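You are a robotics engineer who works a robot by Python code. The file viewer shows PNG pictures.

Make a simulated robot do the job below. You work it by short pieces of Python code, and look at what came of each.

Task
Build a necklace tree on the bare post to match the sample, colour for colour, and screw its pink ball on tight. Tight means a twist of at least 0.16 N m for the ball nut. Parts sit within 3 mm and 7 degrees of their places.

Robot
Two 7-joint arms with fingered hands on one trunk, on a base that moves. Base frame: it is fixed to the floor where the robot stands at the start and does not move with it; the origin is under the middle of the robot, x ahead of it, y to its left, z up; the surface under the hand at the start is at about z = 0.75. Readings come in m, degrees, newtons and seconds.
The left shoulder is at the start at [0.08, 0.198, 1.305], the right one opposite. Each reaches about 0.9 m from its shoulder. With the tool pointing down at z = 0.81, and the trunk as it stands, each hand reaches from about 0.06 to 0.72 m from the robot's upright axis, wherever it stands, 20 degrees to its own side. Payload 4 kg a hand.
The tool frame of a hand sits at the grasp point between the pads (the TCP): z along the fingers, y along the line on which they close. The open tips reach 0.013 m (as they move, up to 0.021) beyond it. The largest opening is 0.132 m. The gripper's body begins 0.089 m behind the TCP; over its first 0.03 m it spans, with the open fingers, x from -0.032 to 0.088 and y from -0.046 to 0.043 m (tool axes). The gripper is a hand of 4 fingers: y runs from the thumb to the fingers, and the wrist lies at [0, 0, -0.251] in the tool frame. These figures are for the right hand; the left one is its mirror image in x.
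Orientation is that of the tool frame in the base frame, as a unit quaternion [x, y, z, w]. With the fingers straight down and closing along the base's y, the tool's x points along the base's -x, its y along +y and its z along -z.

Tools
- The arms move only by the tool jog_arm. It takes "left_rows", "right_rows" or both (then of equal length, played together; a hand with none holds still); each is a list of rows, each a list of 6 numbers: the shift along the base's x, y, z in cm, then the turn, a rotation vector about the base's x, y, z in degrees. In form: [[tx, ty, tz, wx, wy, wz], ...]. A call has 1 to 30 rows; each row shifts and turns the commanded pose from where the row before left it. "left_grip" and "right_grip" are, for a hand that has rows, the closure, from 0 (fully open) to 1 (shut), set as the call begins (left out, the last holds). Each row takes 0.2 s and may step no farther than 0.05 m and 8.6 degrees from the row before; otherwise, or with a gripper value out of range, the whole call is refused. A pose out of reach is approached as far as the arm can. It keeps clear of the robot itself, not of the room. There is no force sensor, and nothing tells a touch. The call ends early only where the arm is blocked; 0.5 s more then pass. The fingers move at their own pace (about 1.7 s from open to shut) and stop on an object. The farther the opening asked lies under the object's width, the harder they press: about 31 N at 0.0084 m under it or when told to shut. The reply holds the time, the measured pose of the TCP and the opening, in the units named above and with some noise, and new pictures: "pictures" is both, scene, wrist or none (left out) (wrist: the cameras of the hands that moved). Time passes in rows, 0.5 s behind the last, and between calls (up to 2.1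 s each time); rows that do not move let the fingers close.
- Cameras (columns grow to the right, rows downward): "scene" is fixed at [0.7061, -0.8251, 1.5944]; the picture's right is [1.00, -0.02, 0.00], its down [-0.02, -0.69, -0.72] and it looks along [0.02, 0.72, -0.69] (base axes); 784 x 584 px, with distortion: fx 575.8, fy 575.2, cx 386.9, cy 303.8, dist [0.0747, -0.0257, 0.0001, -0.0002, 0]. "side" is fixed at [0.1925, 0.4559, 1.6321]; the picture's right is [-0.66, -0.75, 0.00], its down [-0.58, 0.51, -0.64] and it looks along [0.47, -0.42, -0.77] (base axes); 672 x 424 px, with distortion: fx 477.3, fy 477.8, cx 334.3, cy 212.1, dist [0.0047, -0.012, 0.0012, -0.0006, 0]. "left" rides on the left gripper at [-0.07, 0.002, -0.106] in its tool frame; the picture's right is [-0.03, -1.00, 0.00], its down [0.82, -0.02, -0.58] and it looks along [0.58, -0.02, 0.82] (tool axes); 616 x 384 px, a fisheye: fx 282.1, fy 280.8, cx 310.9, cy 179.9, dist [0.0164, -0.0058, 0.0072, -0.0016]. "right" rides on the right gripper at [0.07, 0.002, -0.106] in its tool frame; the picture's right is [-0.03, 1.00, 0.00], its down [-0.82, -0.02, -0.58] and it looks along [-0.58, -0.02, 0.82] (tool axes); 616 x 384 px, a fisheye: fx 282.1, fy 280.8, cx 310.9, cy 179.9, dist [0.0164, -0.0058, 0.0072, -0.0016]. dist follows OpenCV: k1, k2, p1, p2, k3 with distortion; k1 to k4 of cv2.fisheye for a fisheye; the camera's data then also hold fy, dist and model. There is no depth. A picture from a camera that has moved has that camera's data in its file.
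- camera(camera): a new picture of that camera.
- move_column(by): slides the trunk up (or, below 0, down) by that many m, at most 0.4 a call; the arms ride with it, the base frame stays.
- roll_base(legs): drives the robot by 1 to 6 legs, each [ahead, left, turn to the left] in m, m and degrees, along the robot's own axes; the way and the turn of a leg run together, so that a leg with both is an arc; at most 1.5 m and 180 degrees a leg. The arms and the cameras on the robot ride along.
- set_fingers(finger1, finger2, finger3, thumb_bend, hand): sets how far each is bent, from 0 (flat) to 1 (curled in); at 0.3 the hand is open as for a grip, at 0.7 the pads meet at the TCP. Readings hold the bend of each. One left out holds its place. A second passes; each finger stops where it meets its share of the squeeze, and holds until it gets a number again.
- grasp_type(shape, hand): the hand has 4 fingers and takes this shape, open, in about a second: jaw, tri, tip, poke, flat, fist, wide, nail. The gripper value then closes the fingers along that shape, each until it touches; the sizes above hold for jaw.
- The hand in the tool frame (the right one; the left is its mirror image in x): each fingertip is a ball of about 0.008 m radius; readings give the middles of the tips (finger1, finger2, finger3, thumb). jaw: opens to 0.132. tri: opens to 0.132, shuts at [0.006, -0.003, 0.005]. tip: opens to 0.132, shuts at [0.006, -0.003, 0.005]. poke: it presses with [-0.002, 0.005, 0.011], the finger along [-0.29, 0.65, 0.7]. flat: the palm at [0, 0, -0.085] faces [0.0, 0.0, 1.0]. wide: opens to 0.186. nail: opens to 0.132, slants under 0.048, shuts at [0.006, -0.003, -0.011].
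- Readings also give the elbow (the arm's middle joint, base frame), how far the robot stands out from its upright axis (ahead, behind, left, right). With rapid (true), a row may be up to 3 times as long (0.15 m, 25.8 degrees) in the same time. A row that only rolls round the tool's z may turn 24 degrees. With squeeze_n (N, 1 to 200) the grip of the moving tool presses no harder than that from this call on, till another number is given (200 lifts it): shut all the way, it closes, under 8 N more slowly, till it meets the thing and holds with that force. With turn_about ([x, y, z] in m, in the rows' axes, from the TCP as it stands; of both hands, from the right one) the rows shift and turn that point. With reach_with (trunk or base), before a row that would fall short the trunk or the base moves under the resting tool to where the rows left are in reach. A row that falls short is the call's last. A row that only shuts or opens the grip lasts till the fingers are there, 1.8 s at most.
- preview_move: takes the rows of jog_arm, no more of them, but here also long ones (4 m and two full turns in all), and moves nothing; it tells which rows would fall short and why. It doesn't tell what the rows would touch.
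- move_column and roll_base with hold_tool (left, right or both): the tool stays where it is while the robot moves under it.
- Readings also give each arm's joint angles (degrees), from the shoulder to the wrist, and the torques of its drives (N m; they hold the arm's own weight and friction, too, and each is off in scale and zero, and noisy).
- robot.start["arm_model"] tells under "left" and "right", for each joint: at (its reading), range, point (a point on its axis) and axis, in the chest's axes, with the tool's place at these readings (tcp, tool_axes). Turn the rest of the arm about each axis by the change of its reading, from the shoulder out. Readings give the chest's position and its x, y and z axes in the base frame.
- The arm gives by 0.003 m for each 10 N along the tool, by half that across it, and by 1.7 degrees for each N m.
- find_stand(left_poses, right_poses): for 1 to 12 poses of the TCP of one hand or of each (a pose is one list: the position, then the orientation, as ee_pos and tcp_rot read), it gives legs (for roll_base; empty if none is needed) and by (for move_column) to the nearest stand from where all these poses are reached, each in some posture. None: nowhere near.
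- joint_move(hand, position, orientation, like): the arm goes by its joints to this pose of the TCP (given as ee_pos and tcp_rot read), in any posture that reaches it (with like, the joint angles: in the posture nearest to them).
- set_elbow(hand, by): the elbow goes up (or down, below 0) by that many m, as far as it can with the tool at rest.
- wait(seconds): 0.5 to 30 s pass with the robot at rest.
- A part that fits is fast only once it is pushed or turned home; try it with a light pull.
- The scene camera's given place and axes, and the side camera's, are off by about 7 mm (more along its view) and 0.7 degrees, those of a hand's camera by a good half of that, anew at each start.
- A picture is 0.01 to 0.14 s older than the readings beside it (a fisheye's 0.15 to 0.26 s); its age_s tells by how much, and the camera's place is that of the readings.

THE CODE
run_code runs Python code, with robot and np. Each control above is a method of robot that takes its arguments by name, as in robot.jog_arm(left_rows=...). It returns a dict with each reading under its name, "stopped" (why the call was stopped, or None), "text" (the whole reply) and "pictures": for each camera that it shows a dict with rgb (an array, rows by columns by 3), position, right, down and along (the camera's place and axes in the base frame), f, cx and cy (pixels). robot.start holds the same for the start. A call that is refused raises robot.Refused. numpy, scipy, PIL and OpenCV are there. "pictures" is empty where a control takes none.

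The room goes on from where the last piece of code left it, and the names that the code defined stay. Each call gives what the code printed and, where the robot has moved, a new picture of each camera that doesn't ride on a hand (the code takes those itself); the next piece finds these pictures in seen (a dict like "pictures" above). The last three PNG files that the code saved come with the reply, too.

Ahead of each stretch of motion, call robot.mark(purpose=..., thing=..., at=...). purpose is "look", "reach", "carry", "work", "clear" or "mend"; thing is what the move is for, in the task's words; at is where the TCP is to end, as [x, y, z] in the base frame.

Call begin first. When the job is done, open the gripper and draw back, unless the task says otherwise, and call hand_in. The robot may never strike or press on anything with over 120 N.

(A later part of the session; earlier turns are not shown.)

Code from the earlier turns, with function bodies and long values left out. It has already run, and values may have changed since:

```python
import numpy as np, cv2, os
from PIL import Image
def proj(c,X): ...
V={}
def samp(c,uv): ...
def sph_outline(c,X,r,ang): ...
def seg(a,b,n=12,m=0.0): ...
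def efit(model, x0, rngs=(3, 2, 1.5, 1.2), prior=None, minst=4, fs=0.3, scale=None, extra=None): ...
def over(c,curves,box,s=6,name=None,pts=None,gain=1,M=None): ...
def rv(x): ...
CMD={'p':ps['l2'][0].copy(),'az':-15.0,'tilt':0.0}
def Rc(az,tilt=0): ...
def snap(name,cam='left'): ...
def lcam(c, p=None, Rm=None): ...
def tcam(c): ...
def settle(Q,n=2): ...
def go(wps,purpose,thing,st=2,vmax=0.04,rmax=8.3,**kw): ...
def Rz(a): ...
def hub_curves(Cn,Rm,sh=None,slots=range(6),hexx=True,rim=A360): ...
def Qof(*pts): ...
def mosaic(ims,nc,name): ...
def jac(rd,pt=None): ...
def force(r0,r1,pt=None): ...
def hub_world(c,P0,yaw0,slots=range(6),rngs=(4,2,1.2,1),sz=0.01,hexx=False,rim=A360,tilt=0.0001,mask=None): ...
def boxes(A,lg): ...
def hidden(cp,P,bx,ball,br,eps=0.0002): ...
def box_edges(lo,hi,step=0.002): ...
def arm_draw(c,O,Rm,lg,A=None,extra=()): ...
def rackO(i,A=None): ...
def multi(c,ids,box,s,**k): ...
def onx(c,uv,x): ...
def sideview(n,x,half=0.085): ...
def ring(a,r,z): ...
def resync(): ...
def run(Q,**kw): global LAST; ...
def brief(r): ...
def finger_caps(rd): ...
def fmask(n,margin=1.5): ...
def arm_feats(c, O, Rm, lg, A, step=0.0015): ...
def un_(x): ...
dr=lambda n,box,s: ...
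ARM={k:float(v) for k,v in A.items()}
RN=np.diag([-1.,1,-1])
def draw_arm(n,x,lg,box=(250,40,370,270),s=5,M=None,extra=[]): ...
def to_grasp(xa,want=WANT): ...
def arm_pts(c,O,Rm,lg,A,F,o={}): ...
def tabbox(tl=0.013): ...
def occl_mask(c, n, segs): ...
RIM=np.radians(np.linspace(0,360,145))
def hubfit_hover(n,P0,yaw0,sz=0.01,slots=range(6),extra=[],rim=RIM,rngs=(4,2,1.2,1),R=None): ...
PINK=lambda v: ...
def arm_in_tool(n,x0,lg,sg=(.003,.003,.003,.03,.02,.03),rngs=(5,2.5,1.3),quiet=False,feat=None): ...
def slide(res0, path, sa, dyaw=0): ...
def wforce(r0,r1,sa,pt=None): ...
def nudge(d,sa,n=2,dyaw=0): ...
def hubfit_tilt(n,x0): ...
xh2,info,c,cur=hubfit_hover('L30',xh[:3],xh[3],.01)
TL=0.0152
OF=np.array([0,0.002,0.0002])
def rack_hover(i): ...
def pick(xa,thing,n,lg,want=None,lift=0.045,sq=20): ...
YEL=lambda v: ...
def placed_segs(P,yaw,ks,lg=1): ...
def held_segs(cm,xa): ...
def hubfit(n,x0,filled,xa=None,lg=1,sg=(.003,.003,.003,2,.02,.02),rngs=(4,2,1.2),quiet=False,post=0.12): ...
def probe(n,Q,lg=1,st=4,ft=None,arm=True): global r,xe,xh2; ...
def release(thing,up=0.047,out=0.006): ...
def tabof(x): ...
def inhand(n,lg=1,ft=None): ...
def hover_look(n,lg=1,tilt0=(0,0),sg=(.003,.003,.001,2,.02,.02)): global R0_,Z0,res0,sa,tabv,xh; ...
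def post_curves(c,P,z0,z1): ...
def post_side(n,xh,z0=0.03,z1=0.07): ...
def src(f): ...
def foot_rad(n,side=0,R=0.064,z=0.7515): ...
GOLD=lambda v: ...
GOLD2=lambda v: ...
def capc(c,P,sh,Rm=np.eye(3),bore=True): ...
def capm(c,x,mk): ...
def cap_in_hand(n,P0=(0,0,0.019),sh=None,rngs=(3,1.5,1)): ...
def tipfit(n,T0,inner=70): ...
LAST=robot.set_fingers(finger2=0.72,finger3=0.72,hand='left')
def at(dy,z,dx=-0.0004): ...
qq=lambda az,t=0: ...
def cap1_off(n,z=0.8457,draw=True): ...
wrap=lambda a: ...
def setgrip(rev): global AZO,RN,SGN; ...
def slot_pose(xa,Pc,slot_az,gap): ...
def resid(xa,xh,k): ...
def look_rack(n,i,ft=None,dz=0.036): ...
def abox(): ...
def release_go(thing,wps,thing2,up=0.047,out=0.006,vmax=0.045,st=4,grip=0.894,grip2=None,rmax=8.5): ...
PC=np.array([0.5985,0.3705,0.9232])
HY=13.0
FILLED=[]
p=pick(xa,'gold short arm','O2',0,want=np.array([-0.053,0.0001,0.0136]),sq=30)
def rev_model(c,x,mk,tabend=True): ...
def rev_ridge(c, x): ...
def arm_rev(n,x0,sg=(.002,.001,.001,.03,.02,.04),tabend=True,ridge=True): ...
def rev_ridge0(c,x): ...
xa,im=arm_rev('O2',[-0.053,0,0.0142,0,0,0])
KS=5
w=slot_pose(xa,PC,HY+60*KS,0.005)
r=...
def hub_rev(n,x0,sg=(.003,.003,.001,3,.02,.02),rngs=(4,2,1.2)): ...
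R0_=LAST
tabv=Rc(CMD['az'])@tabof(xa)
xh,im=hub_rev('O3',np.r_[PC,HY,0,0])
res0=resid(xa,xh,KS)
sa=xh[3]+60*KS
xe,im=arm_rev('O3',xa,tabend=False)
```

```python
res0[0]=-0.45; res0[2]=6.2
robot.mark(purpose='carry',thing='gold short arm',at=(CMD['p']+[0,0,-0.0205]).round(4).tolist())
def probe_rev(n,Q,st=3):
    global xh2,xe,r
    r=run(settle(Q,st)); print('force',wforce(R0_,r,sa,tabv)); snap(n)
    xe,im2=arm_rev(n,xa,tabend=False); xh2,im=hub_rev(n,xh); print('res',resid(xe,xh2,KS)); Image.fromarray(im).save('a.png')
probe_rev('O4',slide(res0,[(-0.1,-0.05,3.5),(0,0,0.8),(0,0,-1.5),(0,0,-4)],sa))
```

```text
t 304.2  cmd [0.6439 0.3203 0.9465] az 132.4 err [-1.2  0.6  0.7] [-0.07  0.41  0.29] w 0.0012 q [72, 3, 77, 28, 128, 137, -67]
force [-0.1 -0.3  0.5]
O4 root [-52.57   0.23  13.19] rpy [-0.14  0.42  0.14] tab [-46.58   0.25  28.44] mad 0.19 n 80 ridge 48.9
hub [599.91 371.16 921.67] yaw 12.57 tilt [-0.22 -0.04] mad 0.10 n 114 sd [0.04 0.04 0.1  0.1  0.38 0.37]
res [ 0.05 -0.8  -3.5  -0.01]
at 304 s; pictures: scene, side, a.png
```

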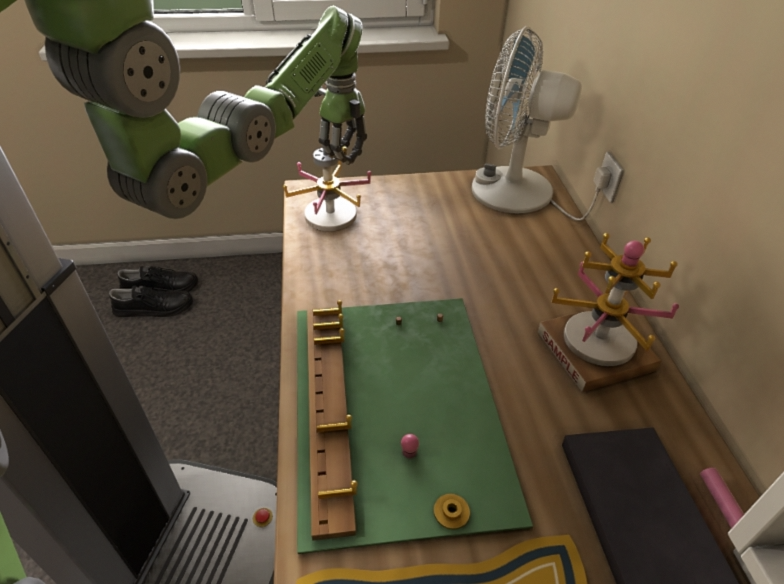

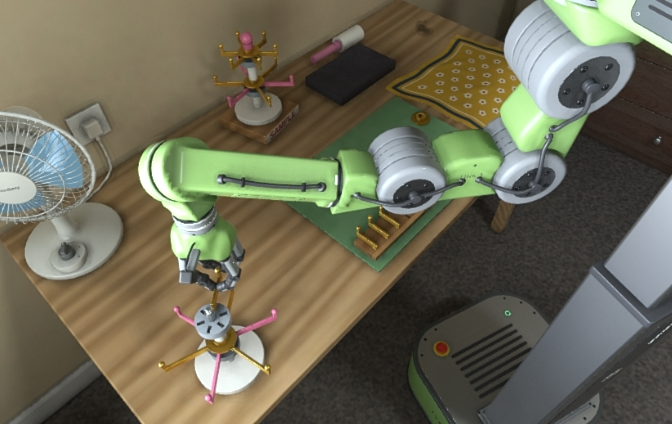

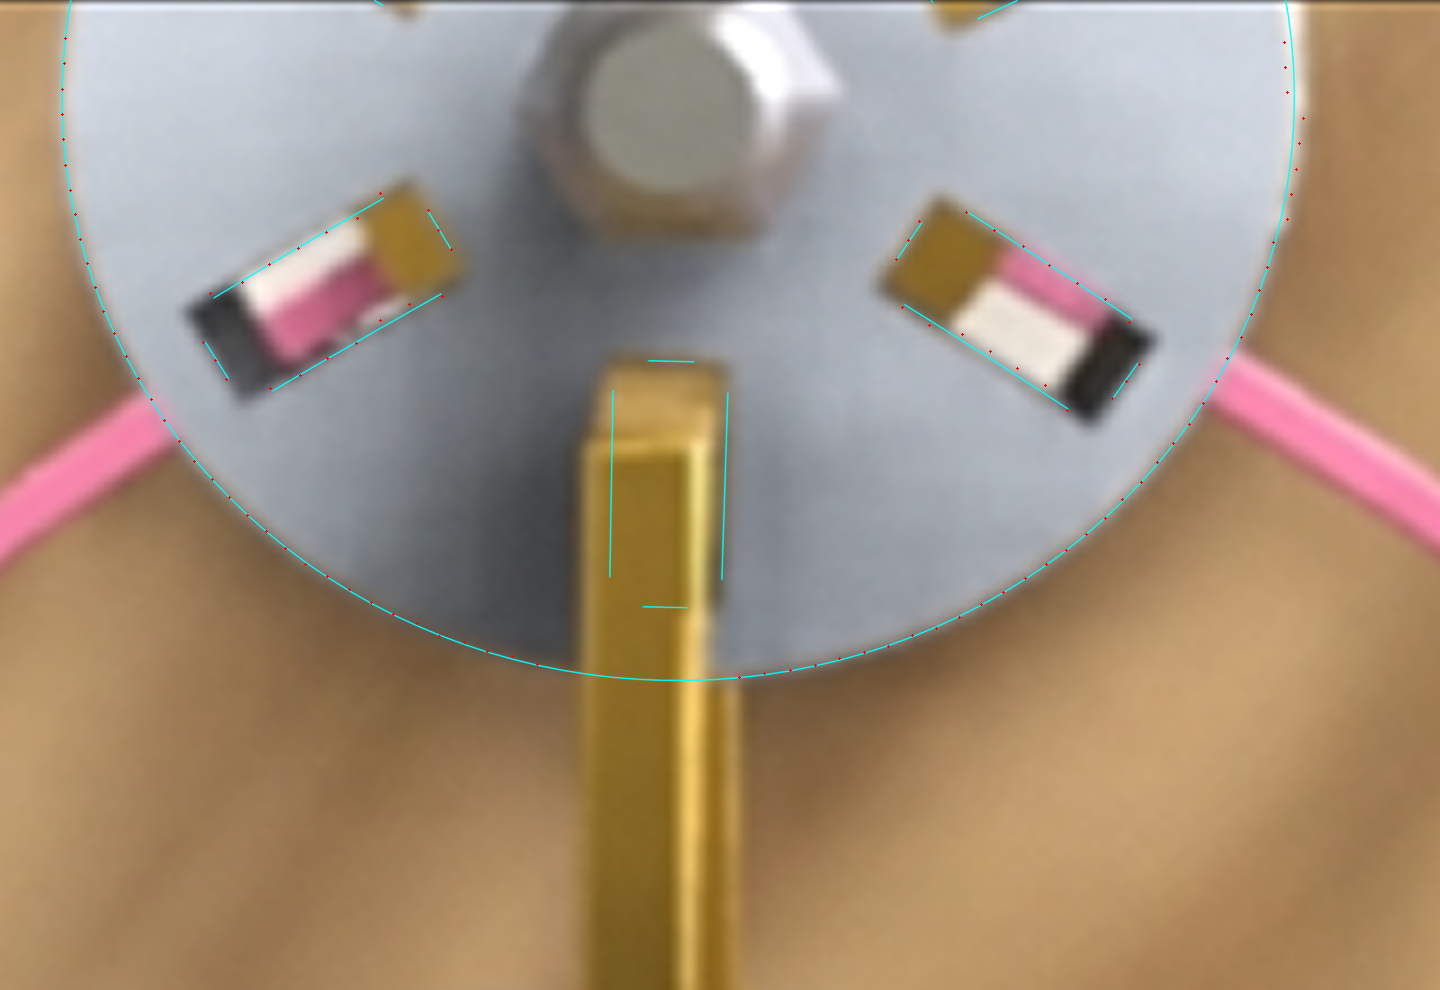

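```python
probe_rev('O5',slide(np.zeros(3),[(0,0.45,-1.2),(0,0.55,-4),(0,0.55,-7.5),(0,0.55,-10.6)],sa))
```

```text
t 305.8  cmd [0.6443 0.3207 0.9359] az 132.4 err [-1.7  2.6  2. ] [-0.07  0.41  0.29] w 0.0012 q [72, 3, 75, 29, 129, 136, -66]
force [ 0.2 -0.2  0.8]
O5 root [-53.41   0.53  13.02] rpy [-1.2  -1.59  0.23] tab [-46.89   0.82  28.04] mad 0.15 n 66 ridge 45.75
hub [599.55 370.67 921.51] yaw 13.53 tilt [0.2  0.16] mad 0.11 n 116 sd [0.04 0.04 0.07 0.1  0.32 0.32]
res [ -0.38  -0.53 -13.4   -0.88]
at 306 s; pictures: scene, side, a.png
```

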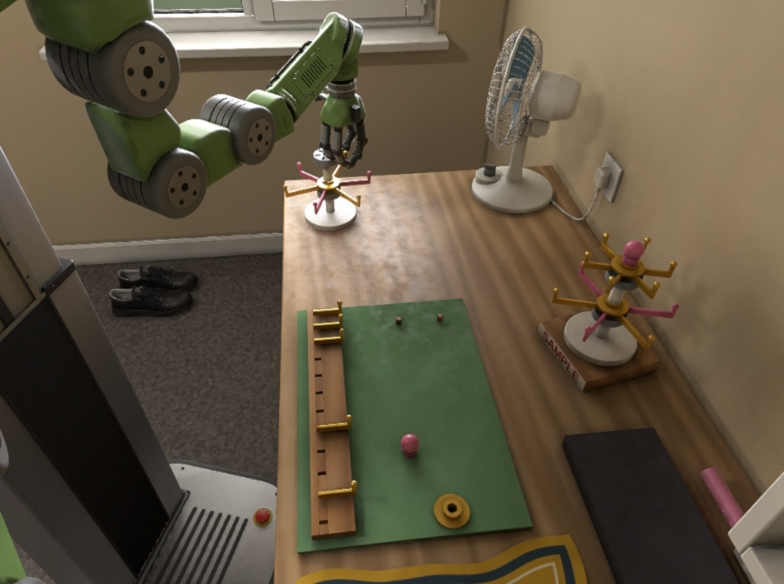

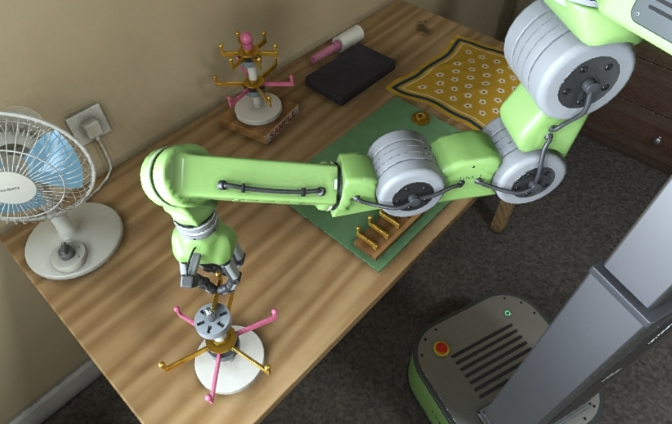

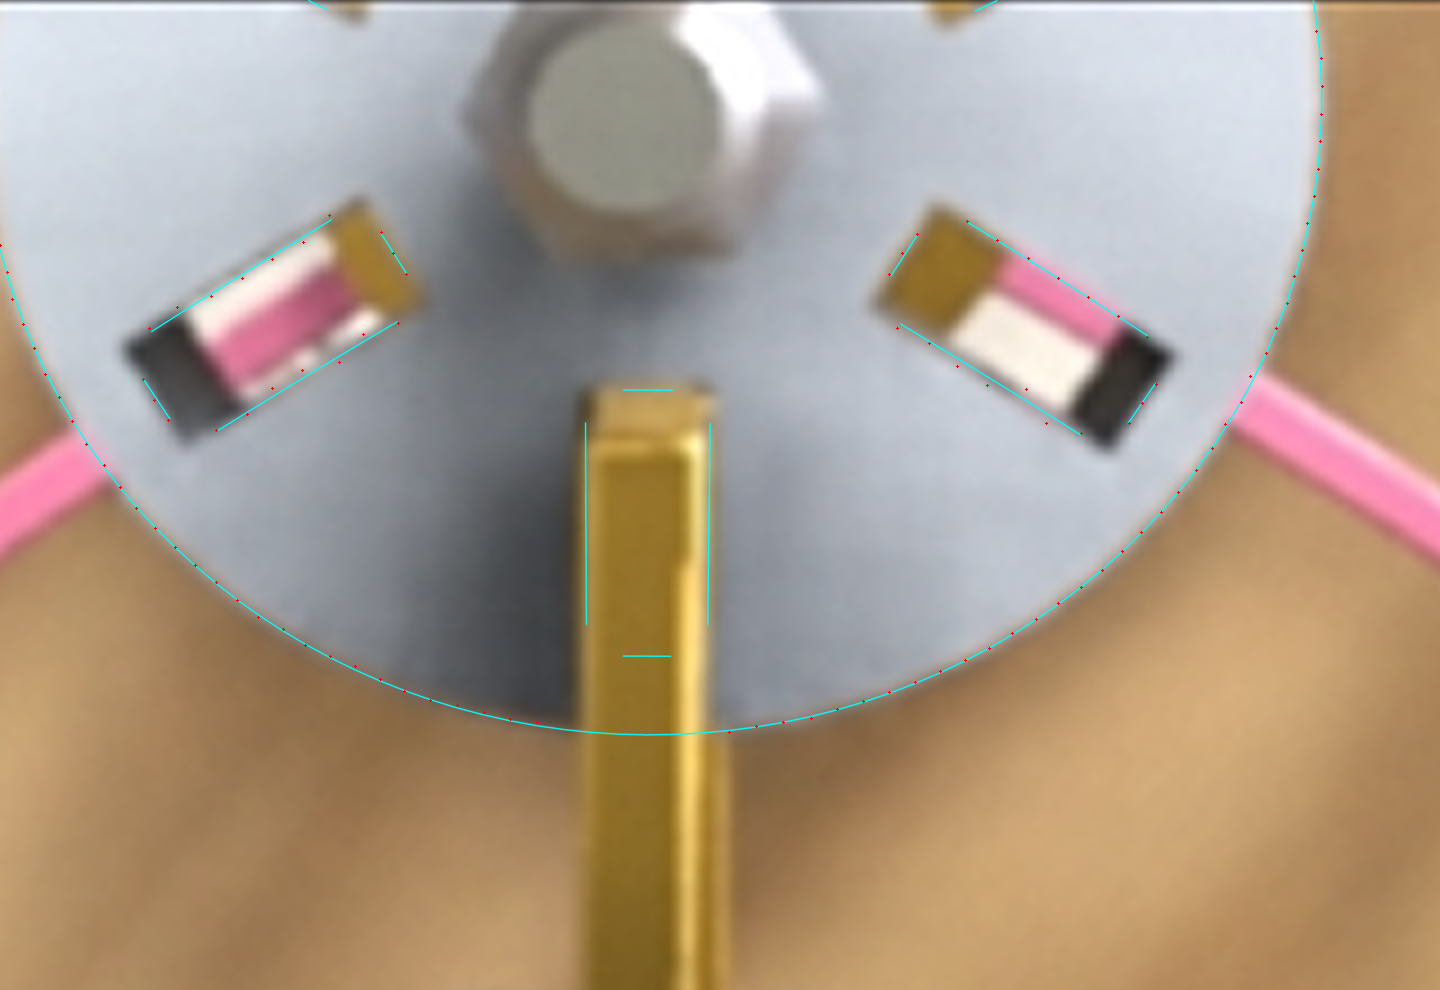

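```python
PC=np.array([0.5990,0.3705,0.9220]); HY=13.5
h=rack_hover(10)
r=release_go('gold short arm',[(0.70,0.22,0.975,140),(0.745,-0.05,0.92,165),(0.715,-0.29,0.865,183),(h[0]+0.006,h[1]+0.012,h[2]+0.012,184.8),(*h,184.8)],'gold short arm',out=0.002)
FILLED=[5]
over(V['rel'],[],(200,0,420,220),4,name='b.png')
snap('P1'); xa,im=arm_rev('P1',[-0.0533,0,0.0512,0,0,0],sg=(.002,.002,.0015,.01,.005,.015),tabend=False); Image.fromarray(im).save('a.png')
```

```text
t 308.3  cmd [0.6456 0.3192 0.9829] az 132.4 err [-2.2  1.3  0.7] [-0.07  0.41  0.29] w 0.0137 q [72, 5, 82, 24, 124, 143, -71]
24 rows t 313.8  cmd [ 0.6681 -0.3946  0.8259] az 184.8 err [-1.3  3.5  2.3] [-0.24  0.33  0.01] w 0.0137 q [-32, -6, 43, 70, 129, 136, 91]
P1 root [-51.23   0.03  52.74] rpy [ 0.53 -0.1   0.13] tab [-45.1   -0.13  67.93] mad 0.10 n 105 ridge 39.65
at 314 s; pictures: scene, side, b.png, a.png
```

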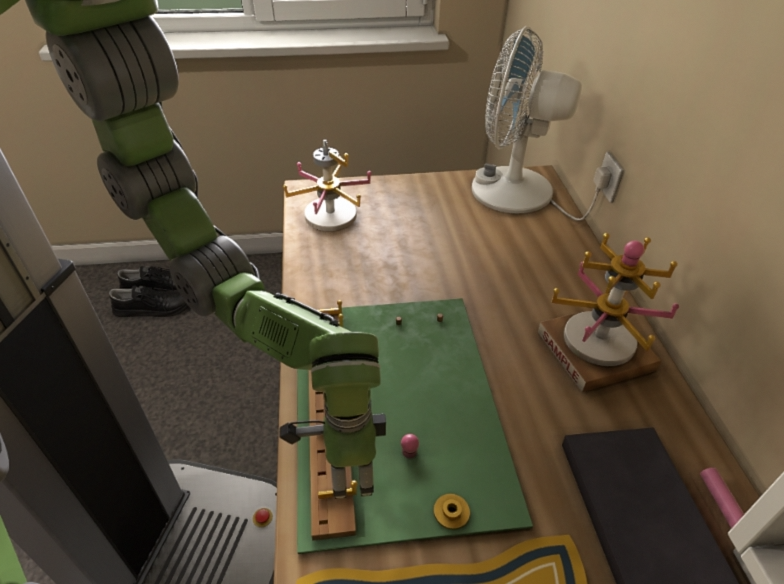

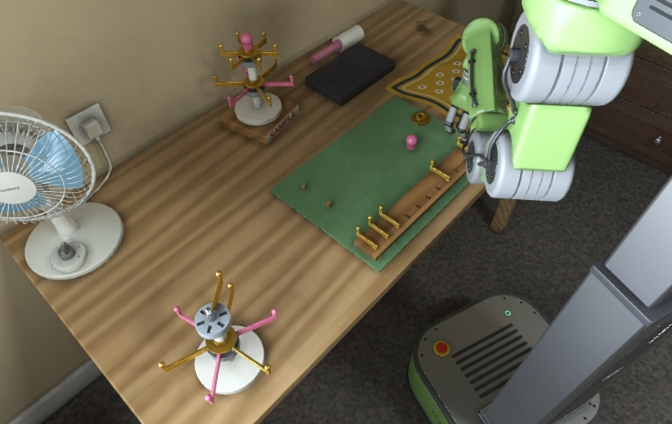

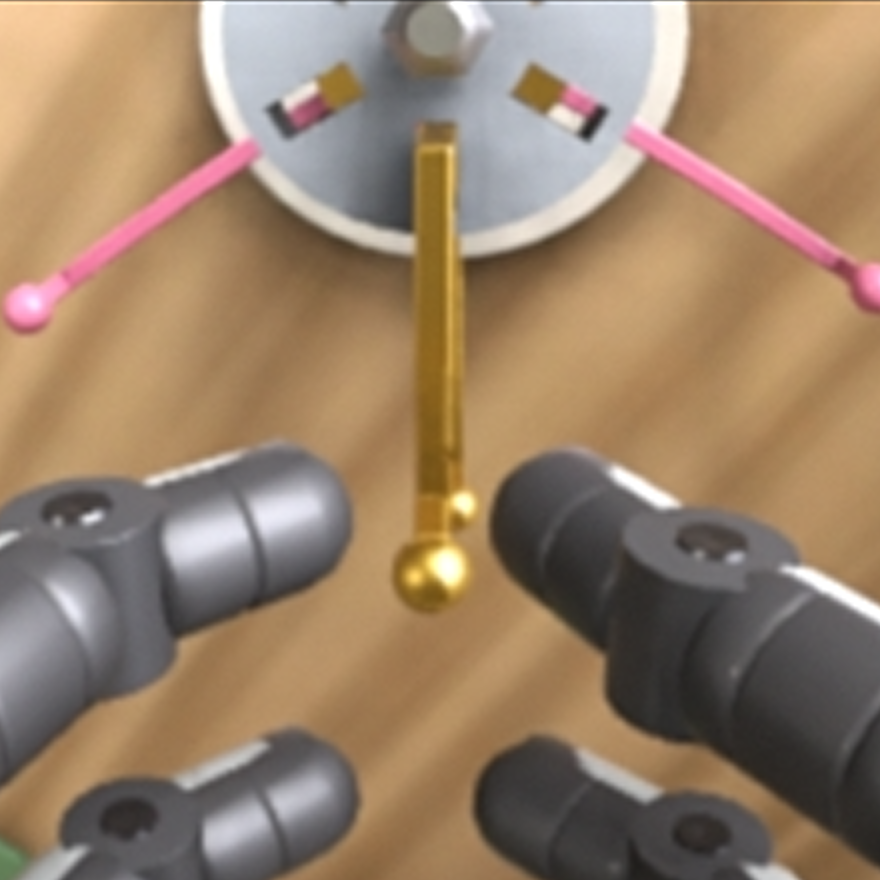

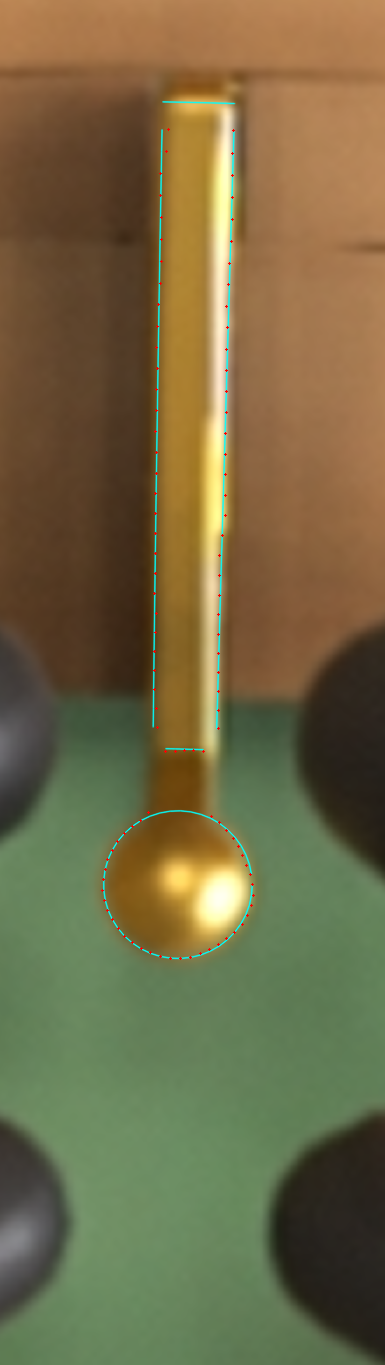

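```python
xa=np.array([-0.0516,0.0002,0.0513,0,0,0])
p=pick(xa,'gold short arm','P2',0,want=np.array([-0.053,0.0001,0.0136]),sq=30)
xa,im=arm_rev('P2',[-0.0528,0,0.0135,0,0,0]); Image.fromarray(im).save('a.png')
```

```text
8 rows t 315.5  cmd [ 0.6695 -0.3945  0.7882] az 184.8 err [-0.1  2.5  1.8] [-0.24  0.33  0.01] w 0.0137 q [-32, -3, 36, 69, 135, 127, 97]
t 316.8  cmd [ 0.6695 -0.3945  0.7882] az 184.8 err [-0.1  2.6  1.6] [-0.24  0.33  0.01] w 0.0001 q [-32, -3, 36, 69, 135, 127, 97]
8 rows t 318.6  cmd [ 0.6695 -0.3945  0.8332] az 184.8 err [-0.5  1.6  1.3] [-0.24  0.33  0.01] w 0.0001 q [-32, -6, 43, 70, 128, 138, 90]
[[-0.0176, 0.0088, 0.0049], [0.0182, 0.0035, 0.0045], [0.0176, -0.0049, 0.0041], [-0.019, -0.0046, 0.0048]]
P2 root [-54.43   0.42  13.39] rpy [ 2.02 -0.59 -0.17] tab [-48.17  -0.09  28.51] mad 0.09 n 41 ridge 43.35
at 319 s; pictures: scene, side, a.png
```

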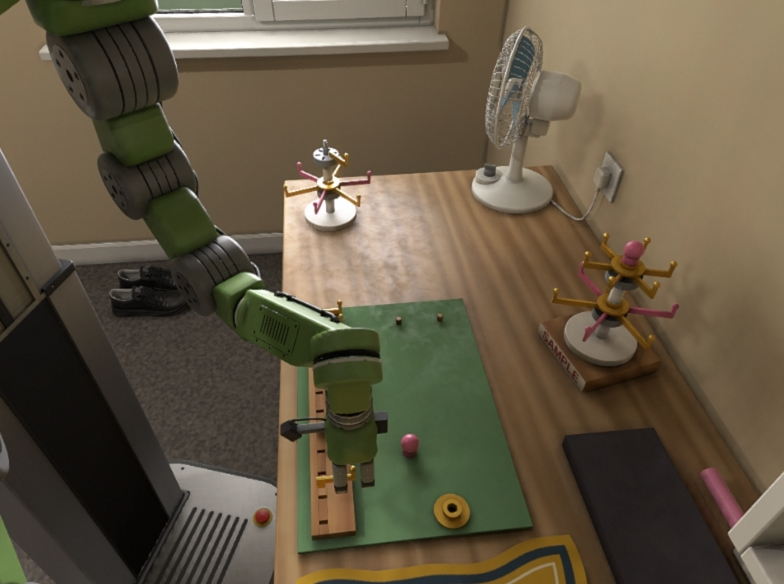

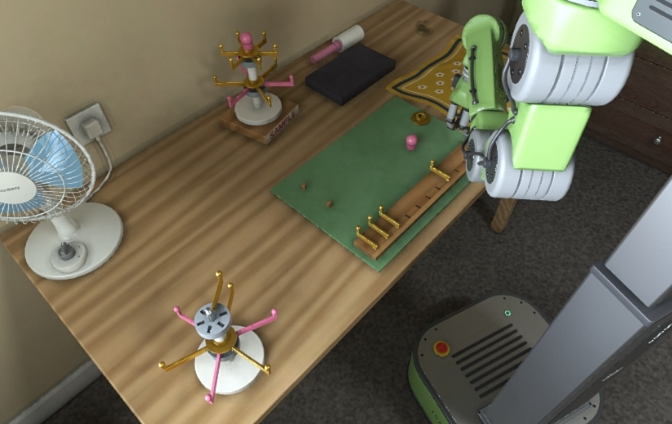

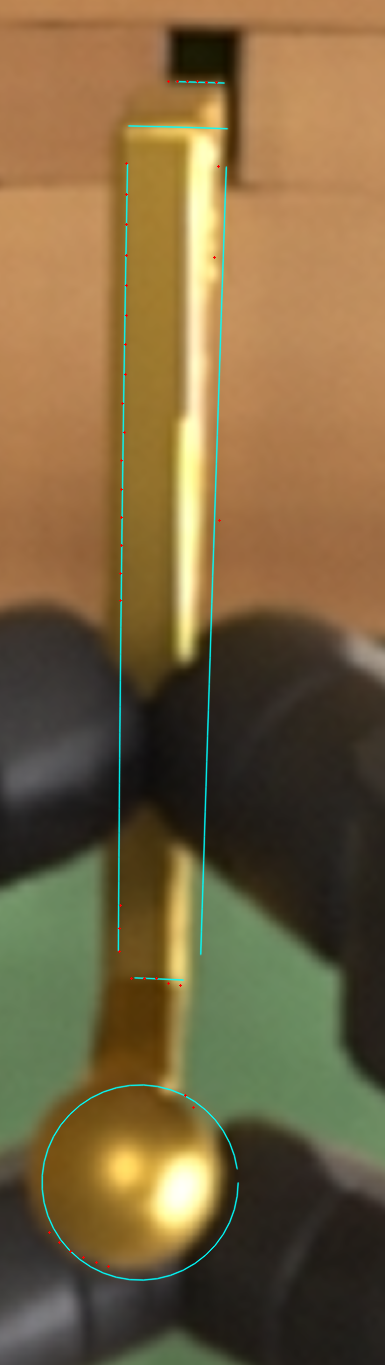

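```python
ims=[]
for x0 in ([-0.0544,0.0012,0.0134,0.02,0,0.0],[-0.0544,0.001,0.0134,0.035,0,0.01]):
    x,im=arm_rev('P2',x0); ims.append(im)
Image.fromarray(np.hstack(ims)).save('a.png')
```

```text
P2 root [-54.3    1.13  14.44] rpy [ 2.26 -0.4  -0.24] tab [-48.09   0.56  29.59] mad 0.12 n 84 ridge 43.33
P2 root [-54.32   1.13  14.45] rpy [ 2.28 -0.48 -0.22] tab [-48.09   0.55  29.59] mad 0.12 n 84 ridge 43.23
at 319 s; pictures: a.png
```

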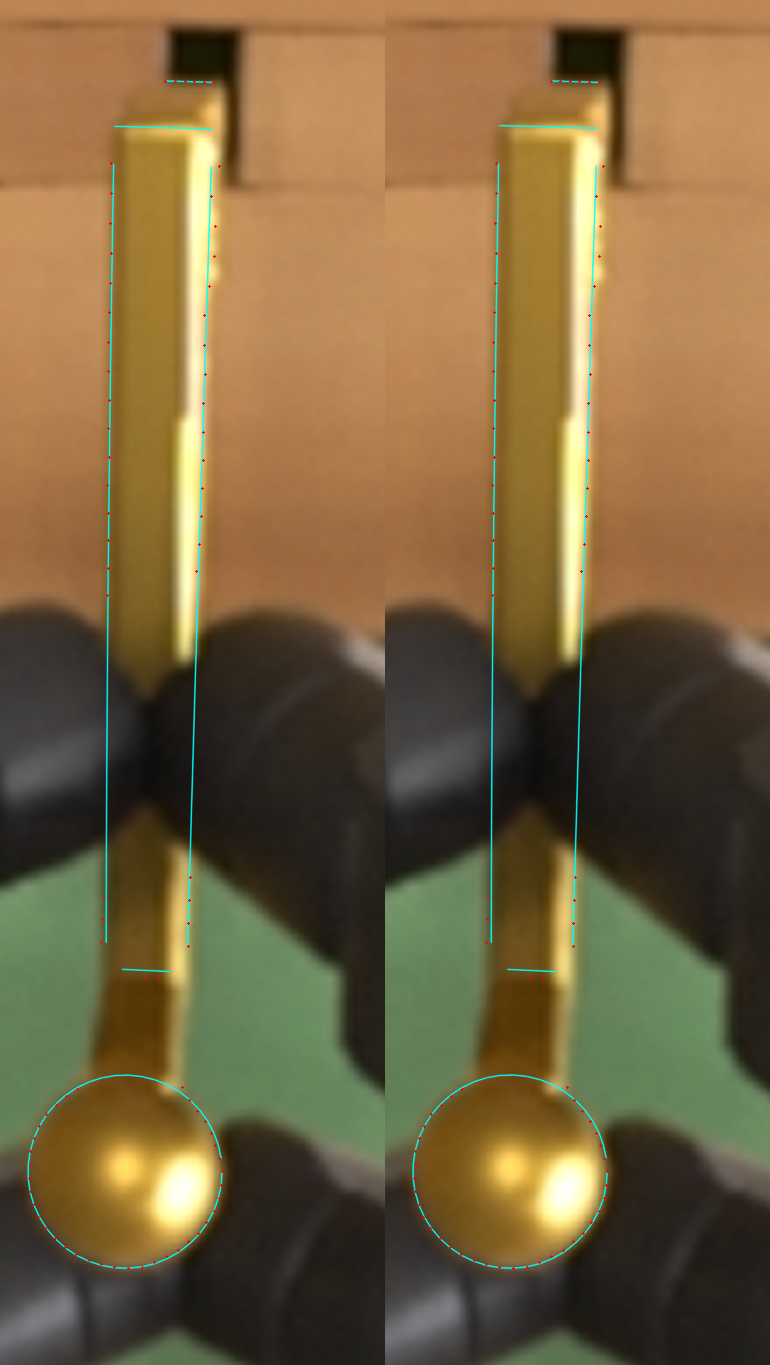

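```python
xa=x; KS=4
w=slot_pose(xa,PC,HY+60*KS,0.005); print(w)
r=go([(0.695,-0.35,0.858,181),(0.745,-0.07,0.915,145),(0.66,0.16,0.965,95),(*ring(257,0.10,0.975),w[3]+2),(*ring(253.5,0.070,0.969),w[3]),w],'carry','gold short arm',st=4,vmax=0.045)
R0_=LAST; Z0=CMD['p'][2]; tabv=Rc(CMD['az'])@tabof(xa); snap('P3')
xe,im=arm_rev('P3',xa,tabend=False); Image.fromarray(im).save('b.png')
xh,im=hub_rev('P3',np.r_[PC,HY,0,0]); Image.fromarray(im).save('a.png'); res0=resid(xa,xh,KS); sa=xh[3]+60*KS; print('res',res0,resid(xe,xh,KS))
```

```text
(np.float64(0.5806259567158844), np.float64(0.303871359131776), np.float64(0.9563870888996621), np.float64(73.72024173217771))
24 rows t 323.7  cmd [0.5806 0.3039 0.9564] az 73.7 err [-0.5  1.3  3.1] [0.11 0.23 0.27] w 0.0001 q [78, -10, 82, 41, 119, 149, -140]
P3 root [-54.43   1.34  14.52] rpy [ 1.77 -0.43  0.1 ] tab [-48.22   0.86  29.67] mad 0.28 n 73 ridge 42.95
hub [599.96 370.67 925.27] yaw 14.46 tilt [-0.1  -0.41] mad 0.10 n 81 sd [0.06 0.08 0.1  0.28 0.69 0.51]
res [ 0.42 -1.2   1.73 -0.96] [ 0.29 -1.51  1.65 -0.64]
at 324 s; pictures: scene, side, b.png, a.png
```

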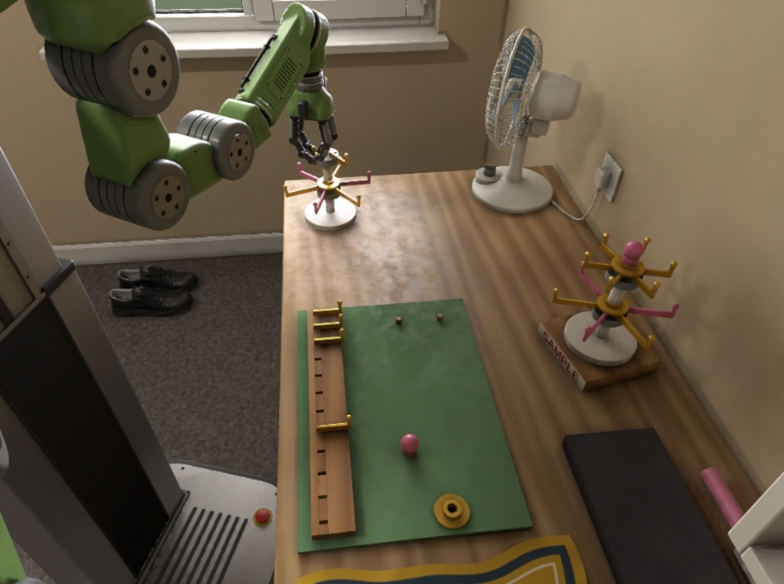

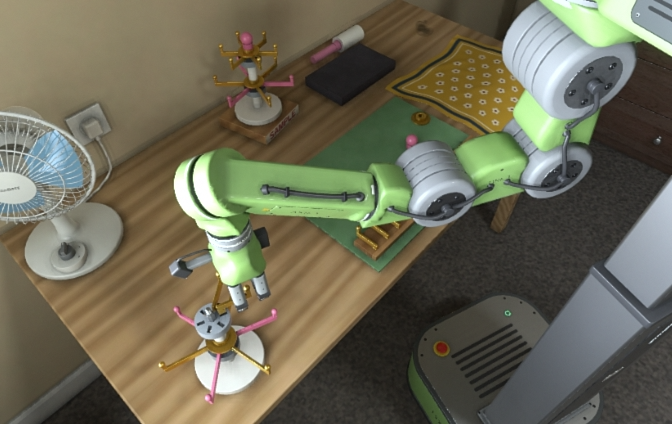

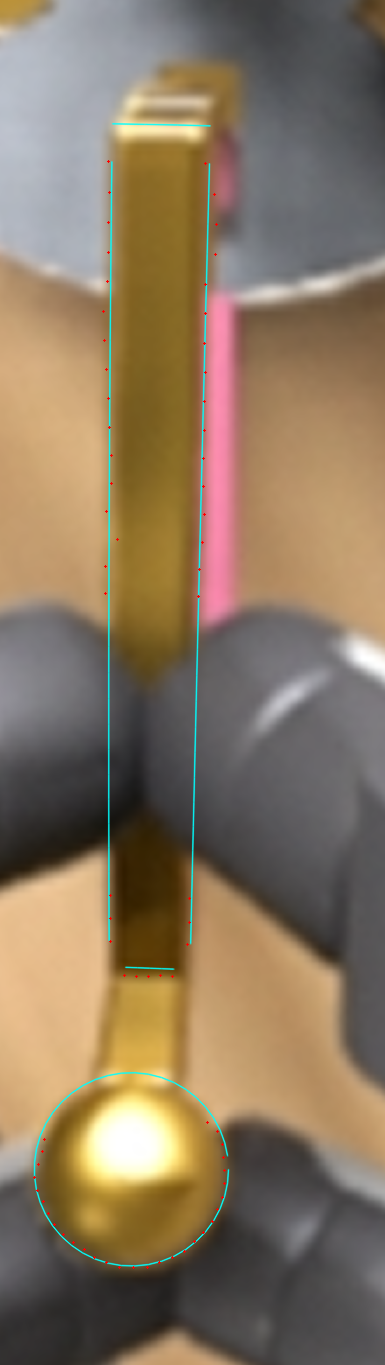

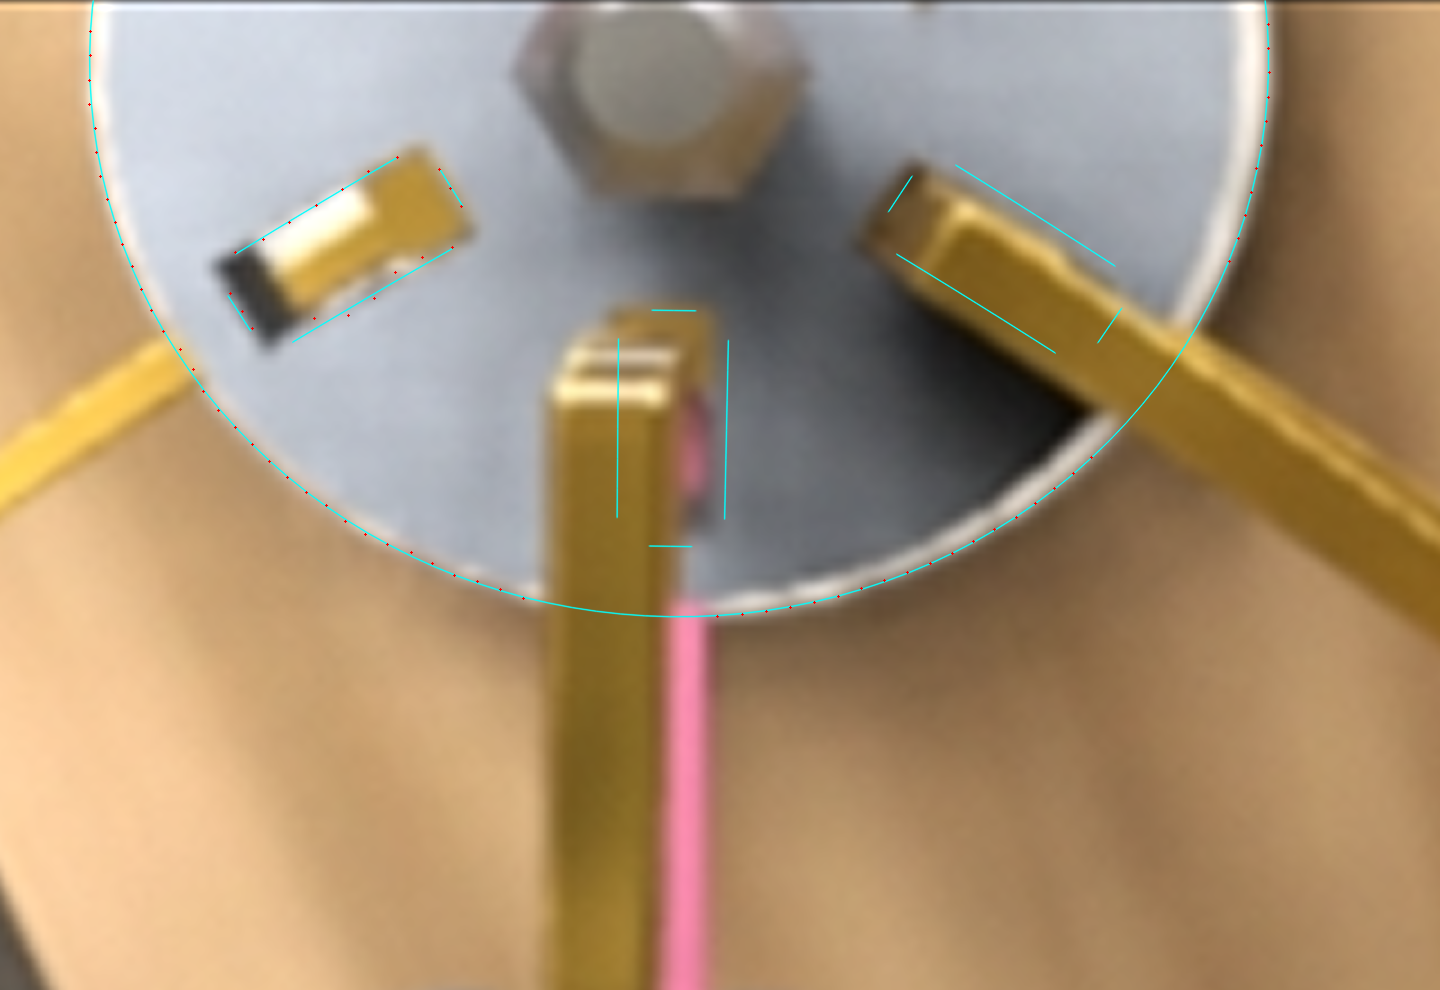

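```python
xh,im=hub_rev('P3',np.r_[0.5993,0.3705,0.9205,HY,0,0],rngs=(1.3,1.2)); Image.fromarray(im).save('a.png'); res0=resid(xa,xh,KS); sa=xh[3]+60*KS; print('res',res0,resid(xe,xh,KS))
```

```text
hub [599.34 370.88 921.74] yaw 15.38 tilt [-0.12  1.4 ] mad 0.21 n 80 sd [0.07 0.08 0.13 0.29 0.71 0.64]
res [ 0.44 -0.87  5.11 -1.88] [ 0.3  -1.17  5.03 -1.56]
at 324 s; pictures: a.png
```

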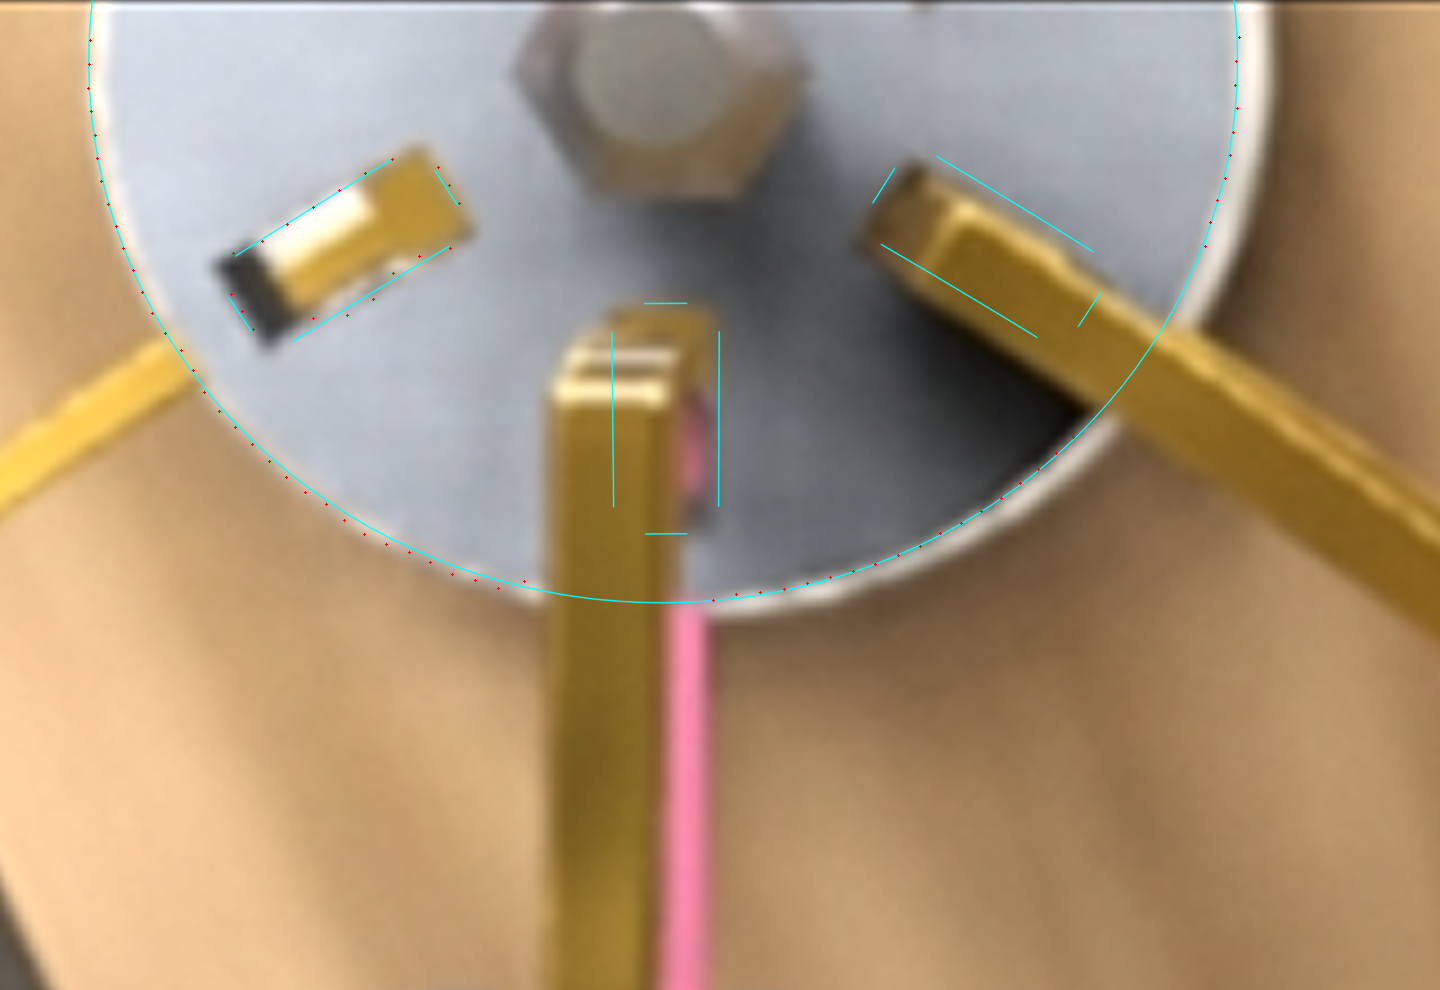

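```python
res0[:3]=[0.25,-1.15,5.8]; xh=np.r_[0.5991,0.3709,0.9212,14.2,0,0]; sa=254.2
robot.mark(purpose='carry',thing='gold short arm',at=(CMD['p']+[0,0,-0.0205]).round(4).tolist())
def probe_rev(n,Q,st=3,rngs=(2,1.2)):
    global xh2,xe,r
    r=run(settle(Q,st)); print('force',wforce(R0_,r,sa,tabv)); snap(n)
    xe,im2=arm_rev(n,xa,tabend=False); xh2,im=hub_rev(n,xh,rngs=rngs); print('res',resid(xe,xh2,KS)); Image.fromarray(im).save('a.png')
probe_rev('P4',slide(res0,[(0.1,-0.2,3.8),(0,0,1.2),(0,0,-1.3),(0,0,-4)],sa,dyaw=0.5))
```

```text
t 325.7  cmd [0.5822 0.3037 0.9466] az 74.2 err [-0.5  1.9  1.3] [0.2  0.3  0.34] w 0.0001 q [78, -10, 80, 42, 120, 147, -138]
force [-0.8  0.5 -0.6]
P4 root [-54.23   1.37  14.89] rpy [ 2.39 -1.29  0.34] tab [-47.79   0.71  29.93] mad 0.18 n 68 ridge 42.93
hub [599.48 370.24 920.67] yaw 13.80 tilt [0.16 1.29] mad 0.11 n 82 sd [0.06 0.09 0.09 0.29 0.7  0.51]
res [-0.08  0.36 -3.88  0.76]
at 326 s; pictures: scene, side, a.png
```

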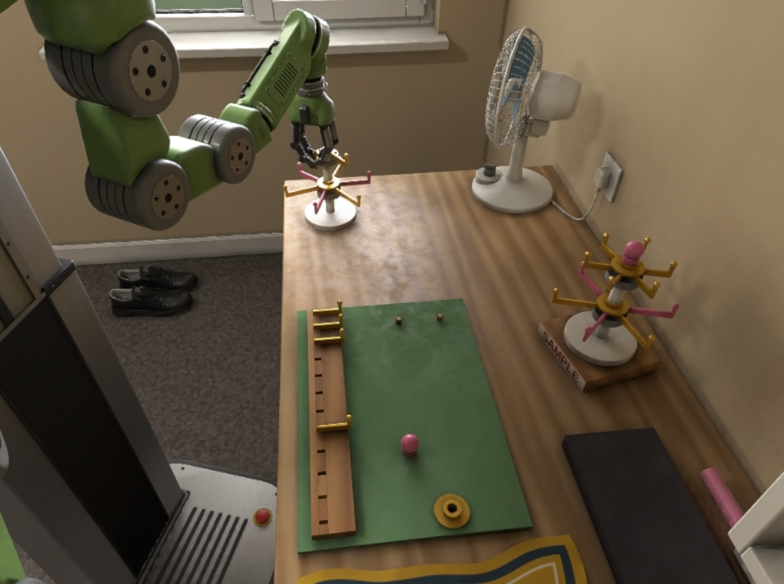

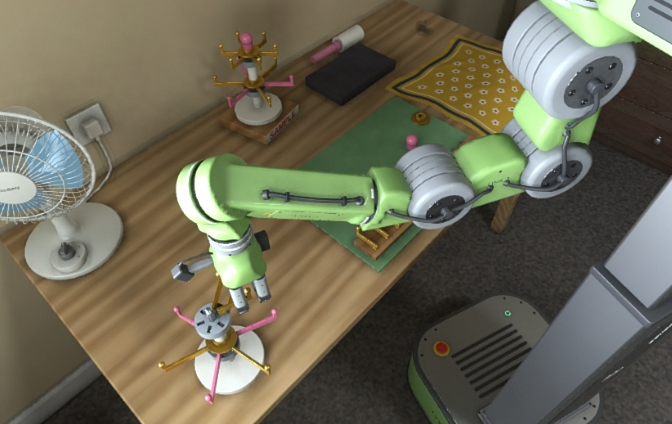

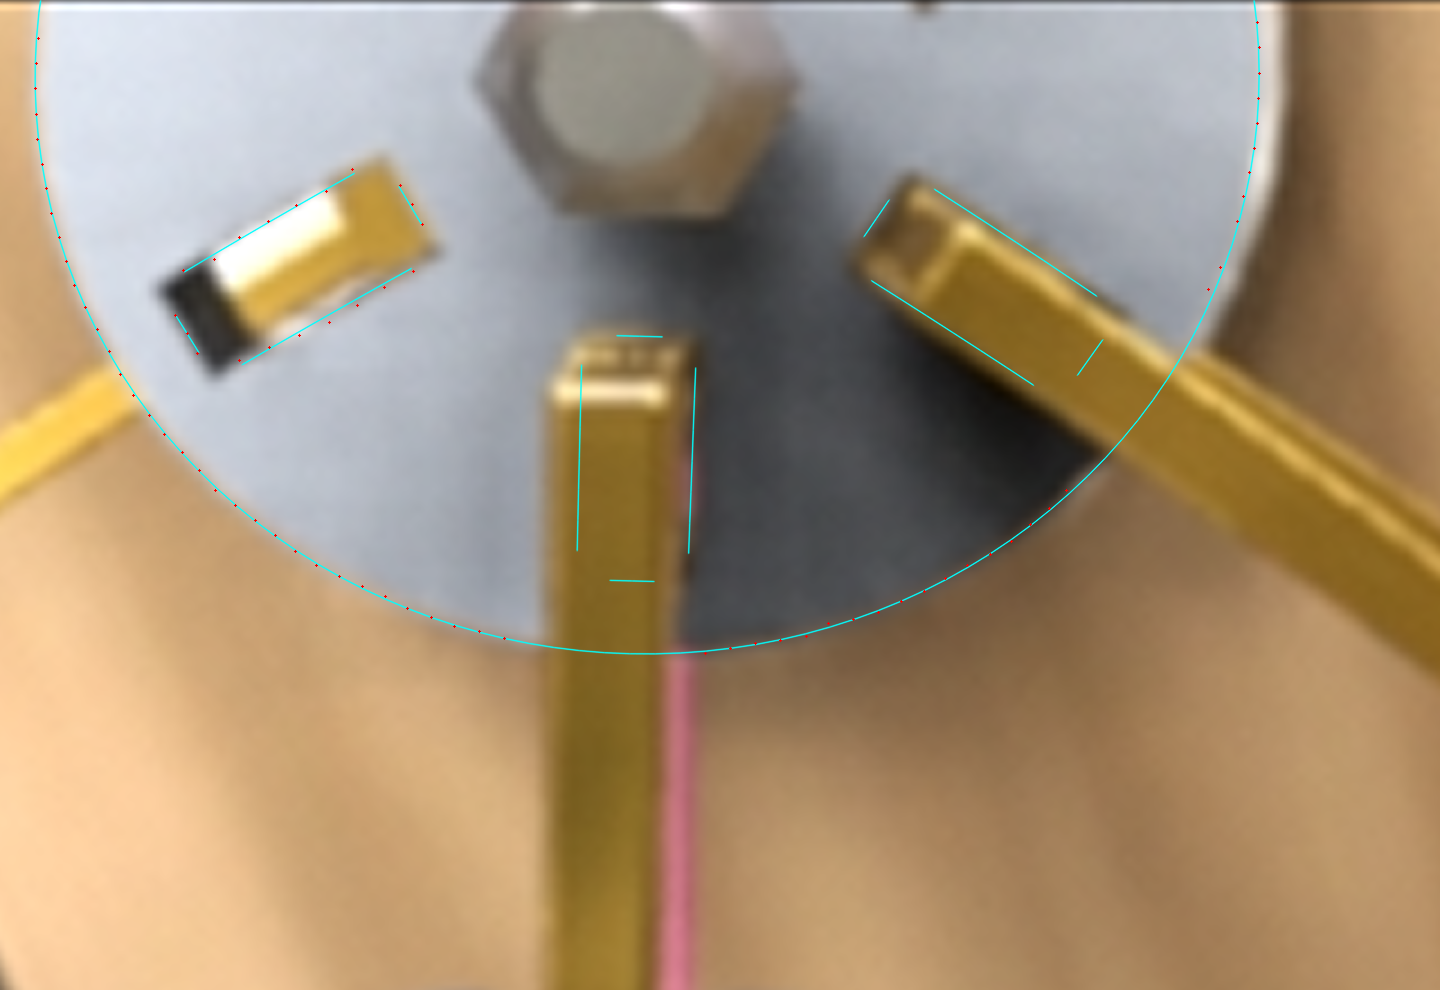

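```python
xh=xh2
probe_rev('P5',slide(np.zeros(3),[(0,0,-1.5),(0,0,-4.5),(0,0,-8),(0,0,-10.5)],sa),st=2)
```

```text
t 327.0  cmd [0.5822 0.3037 0.9361] az 74.2 err [0.2 1.5 2.3] [0.2  0.3  0.34] w 0.0001 q [78, -10, 78, 44, 122, 146, -137]
force [-0.9  0.5 -0.7]
P5 root [-54.36   1.37  14.58] rpy [ 1.46 -0.57  0.04] tab [-48.11   0.98  29.71] mad 0.29 n 72 ridge 43.05
hub [599.69 371.09 921.72] yaw 13.72 tilt [0.19 0.76] mad 0.12 n 82 sd [0.05 0.09 0.08 0.28 0.65 0.43]
res [  0.48   0.15 -15.16   0.53]
at 327 s; pictures: scene, side, a.png
```

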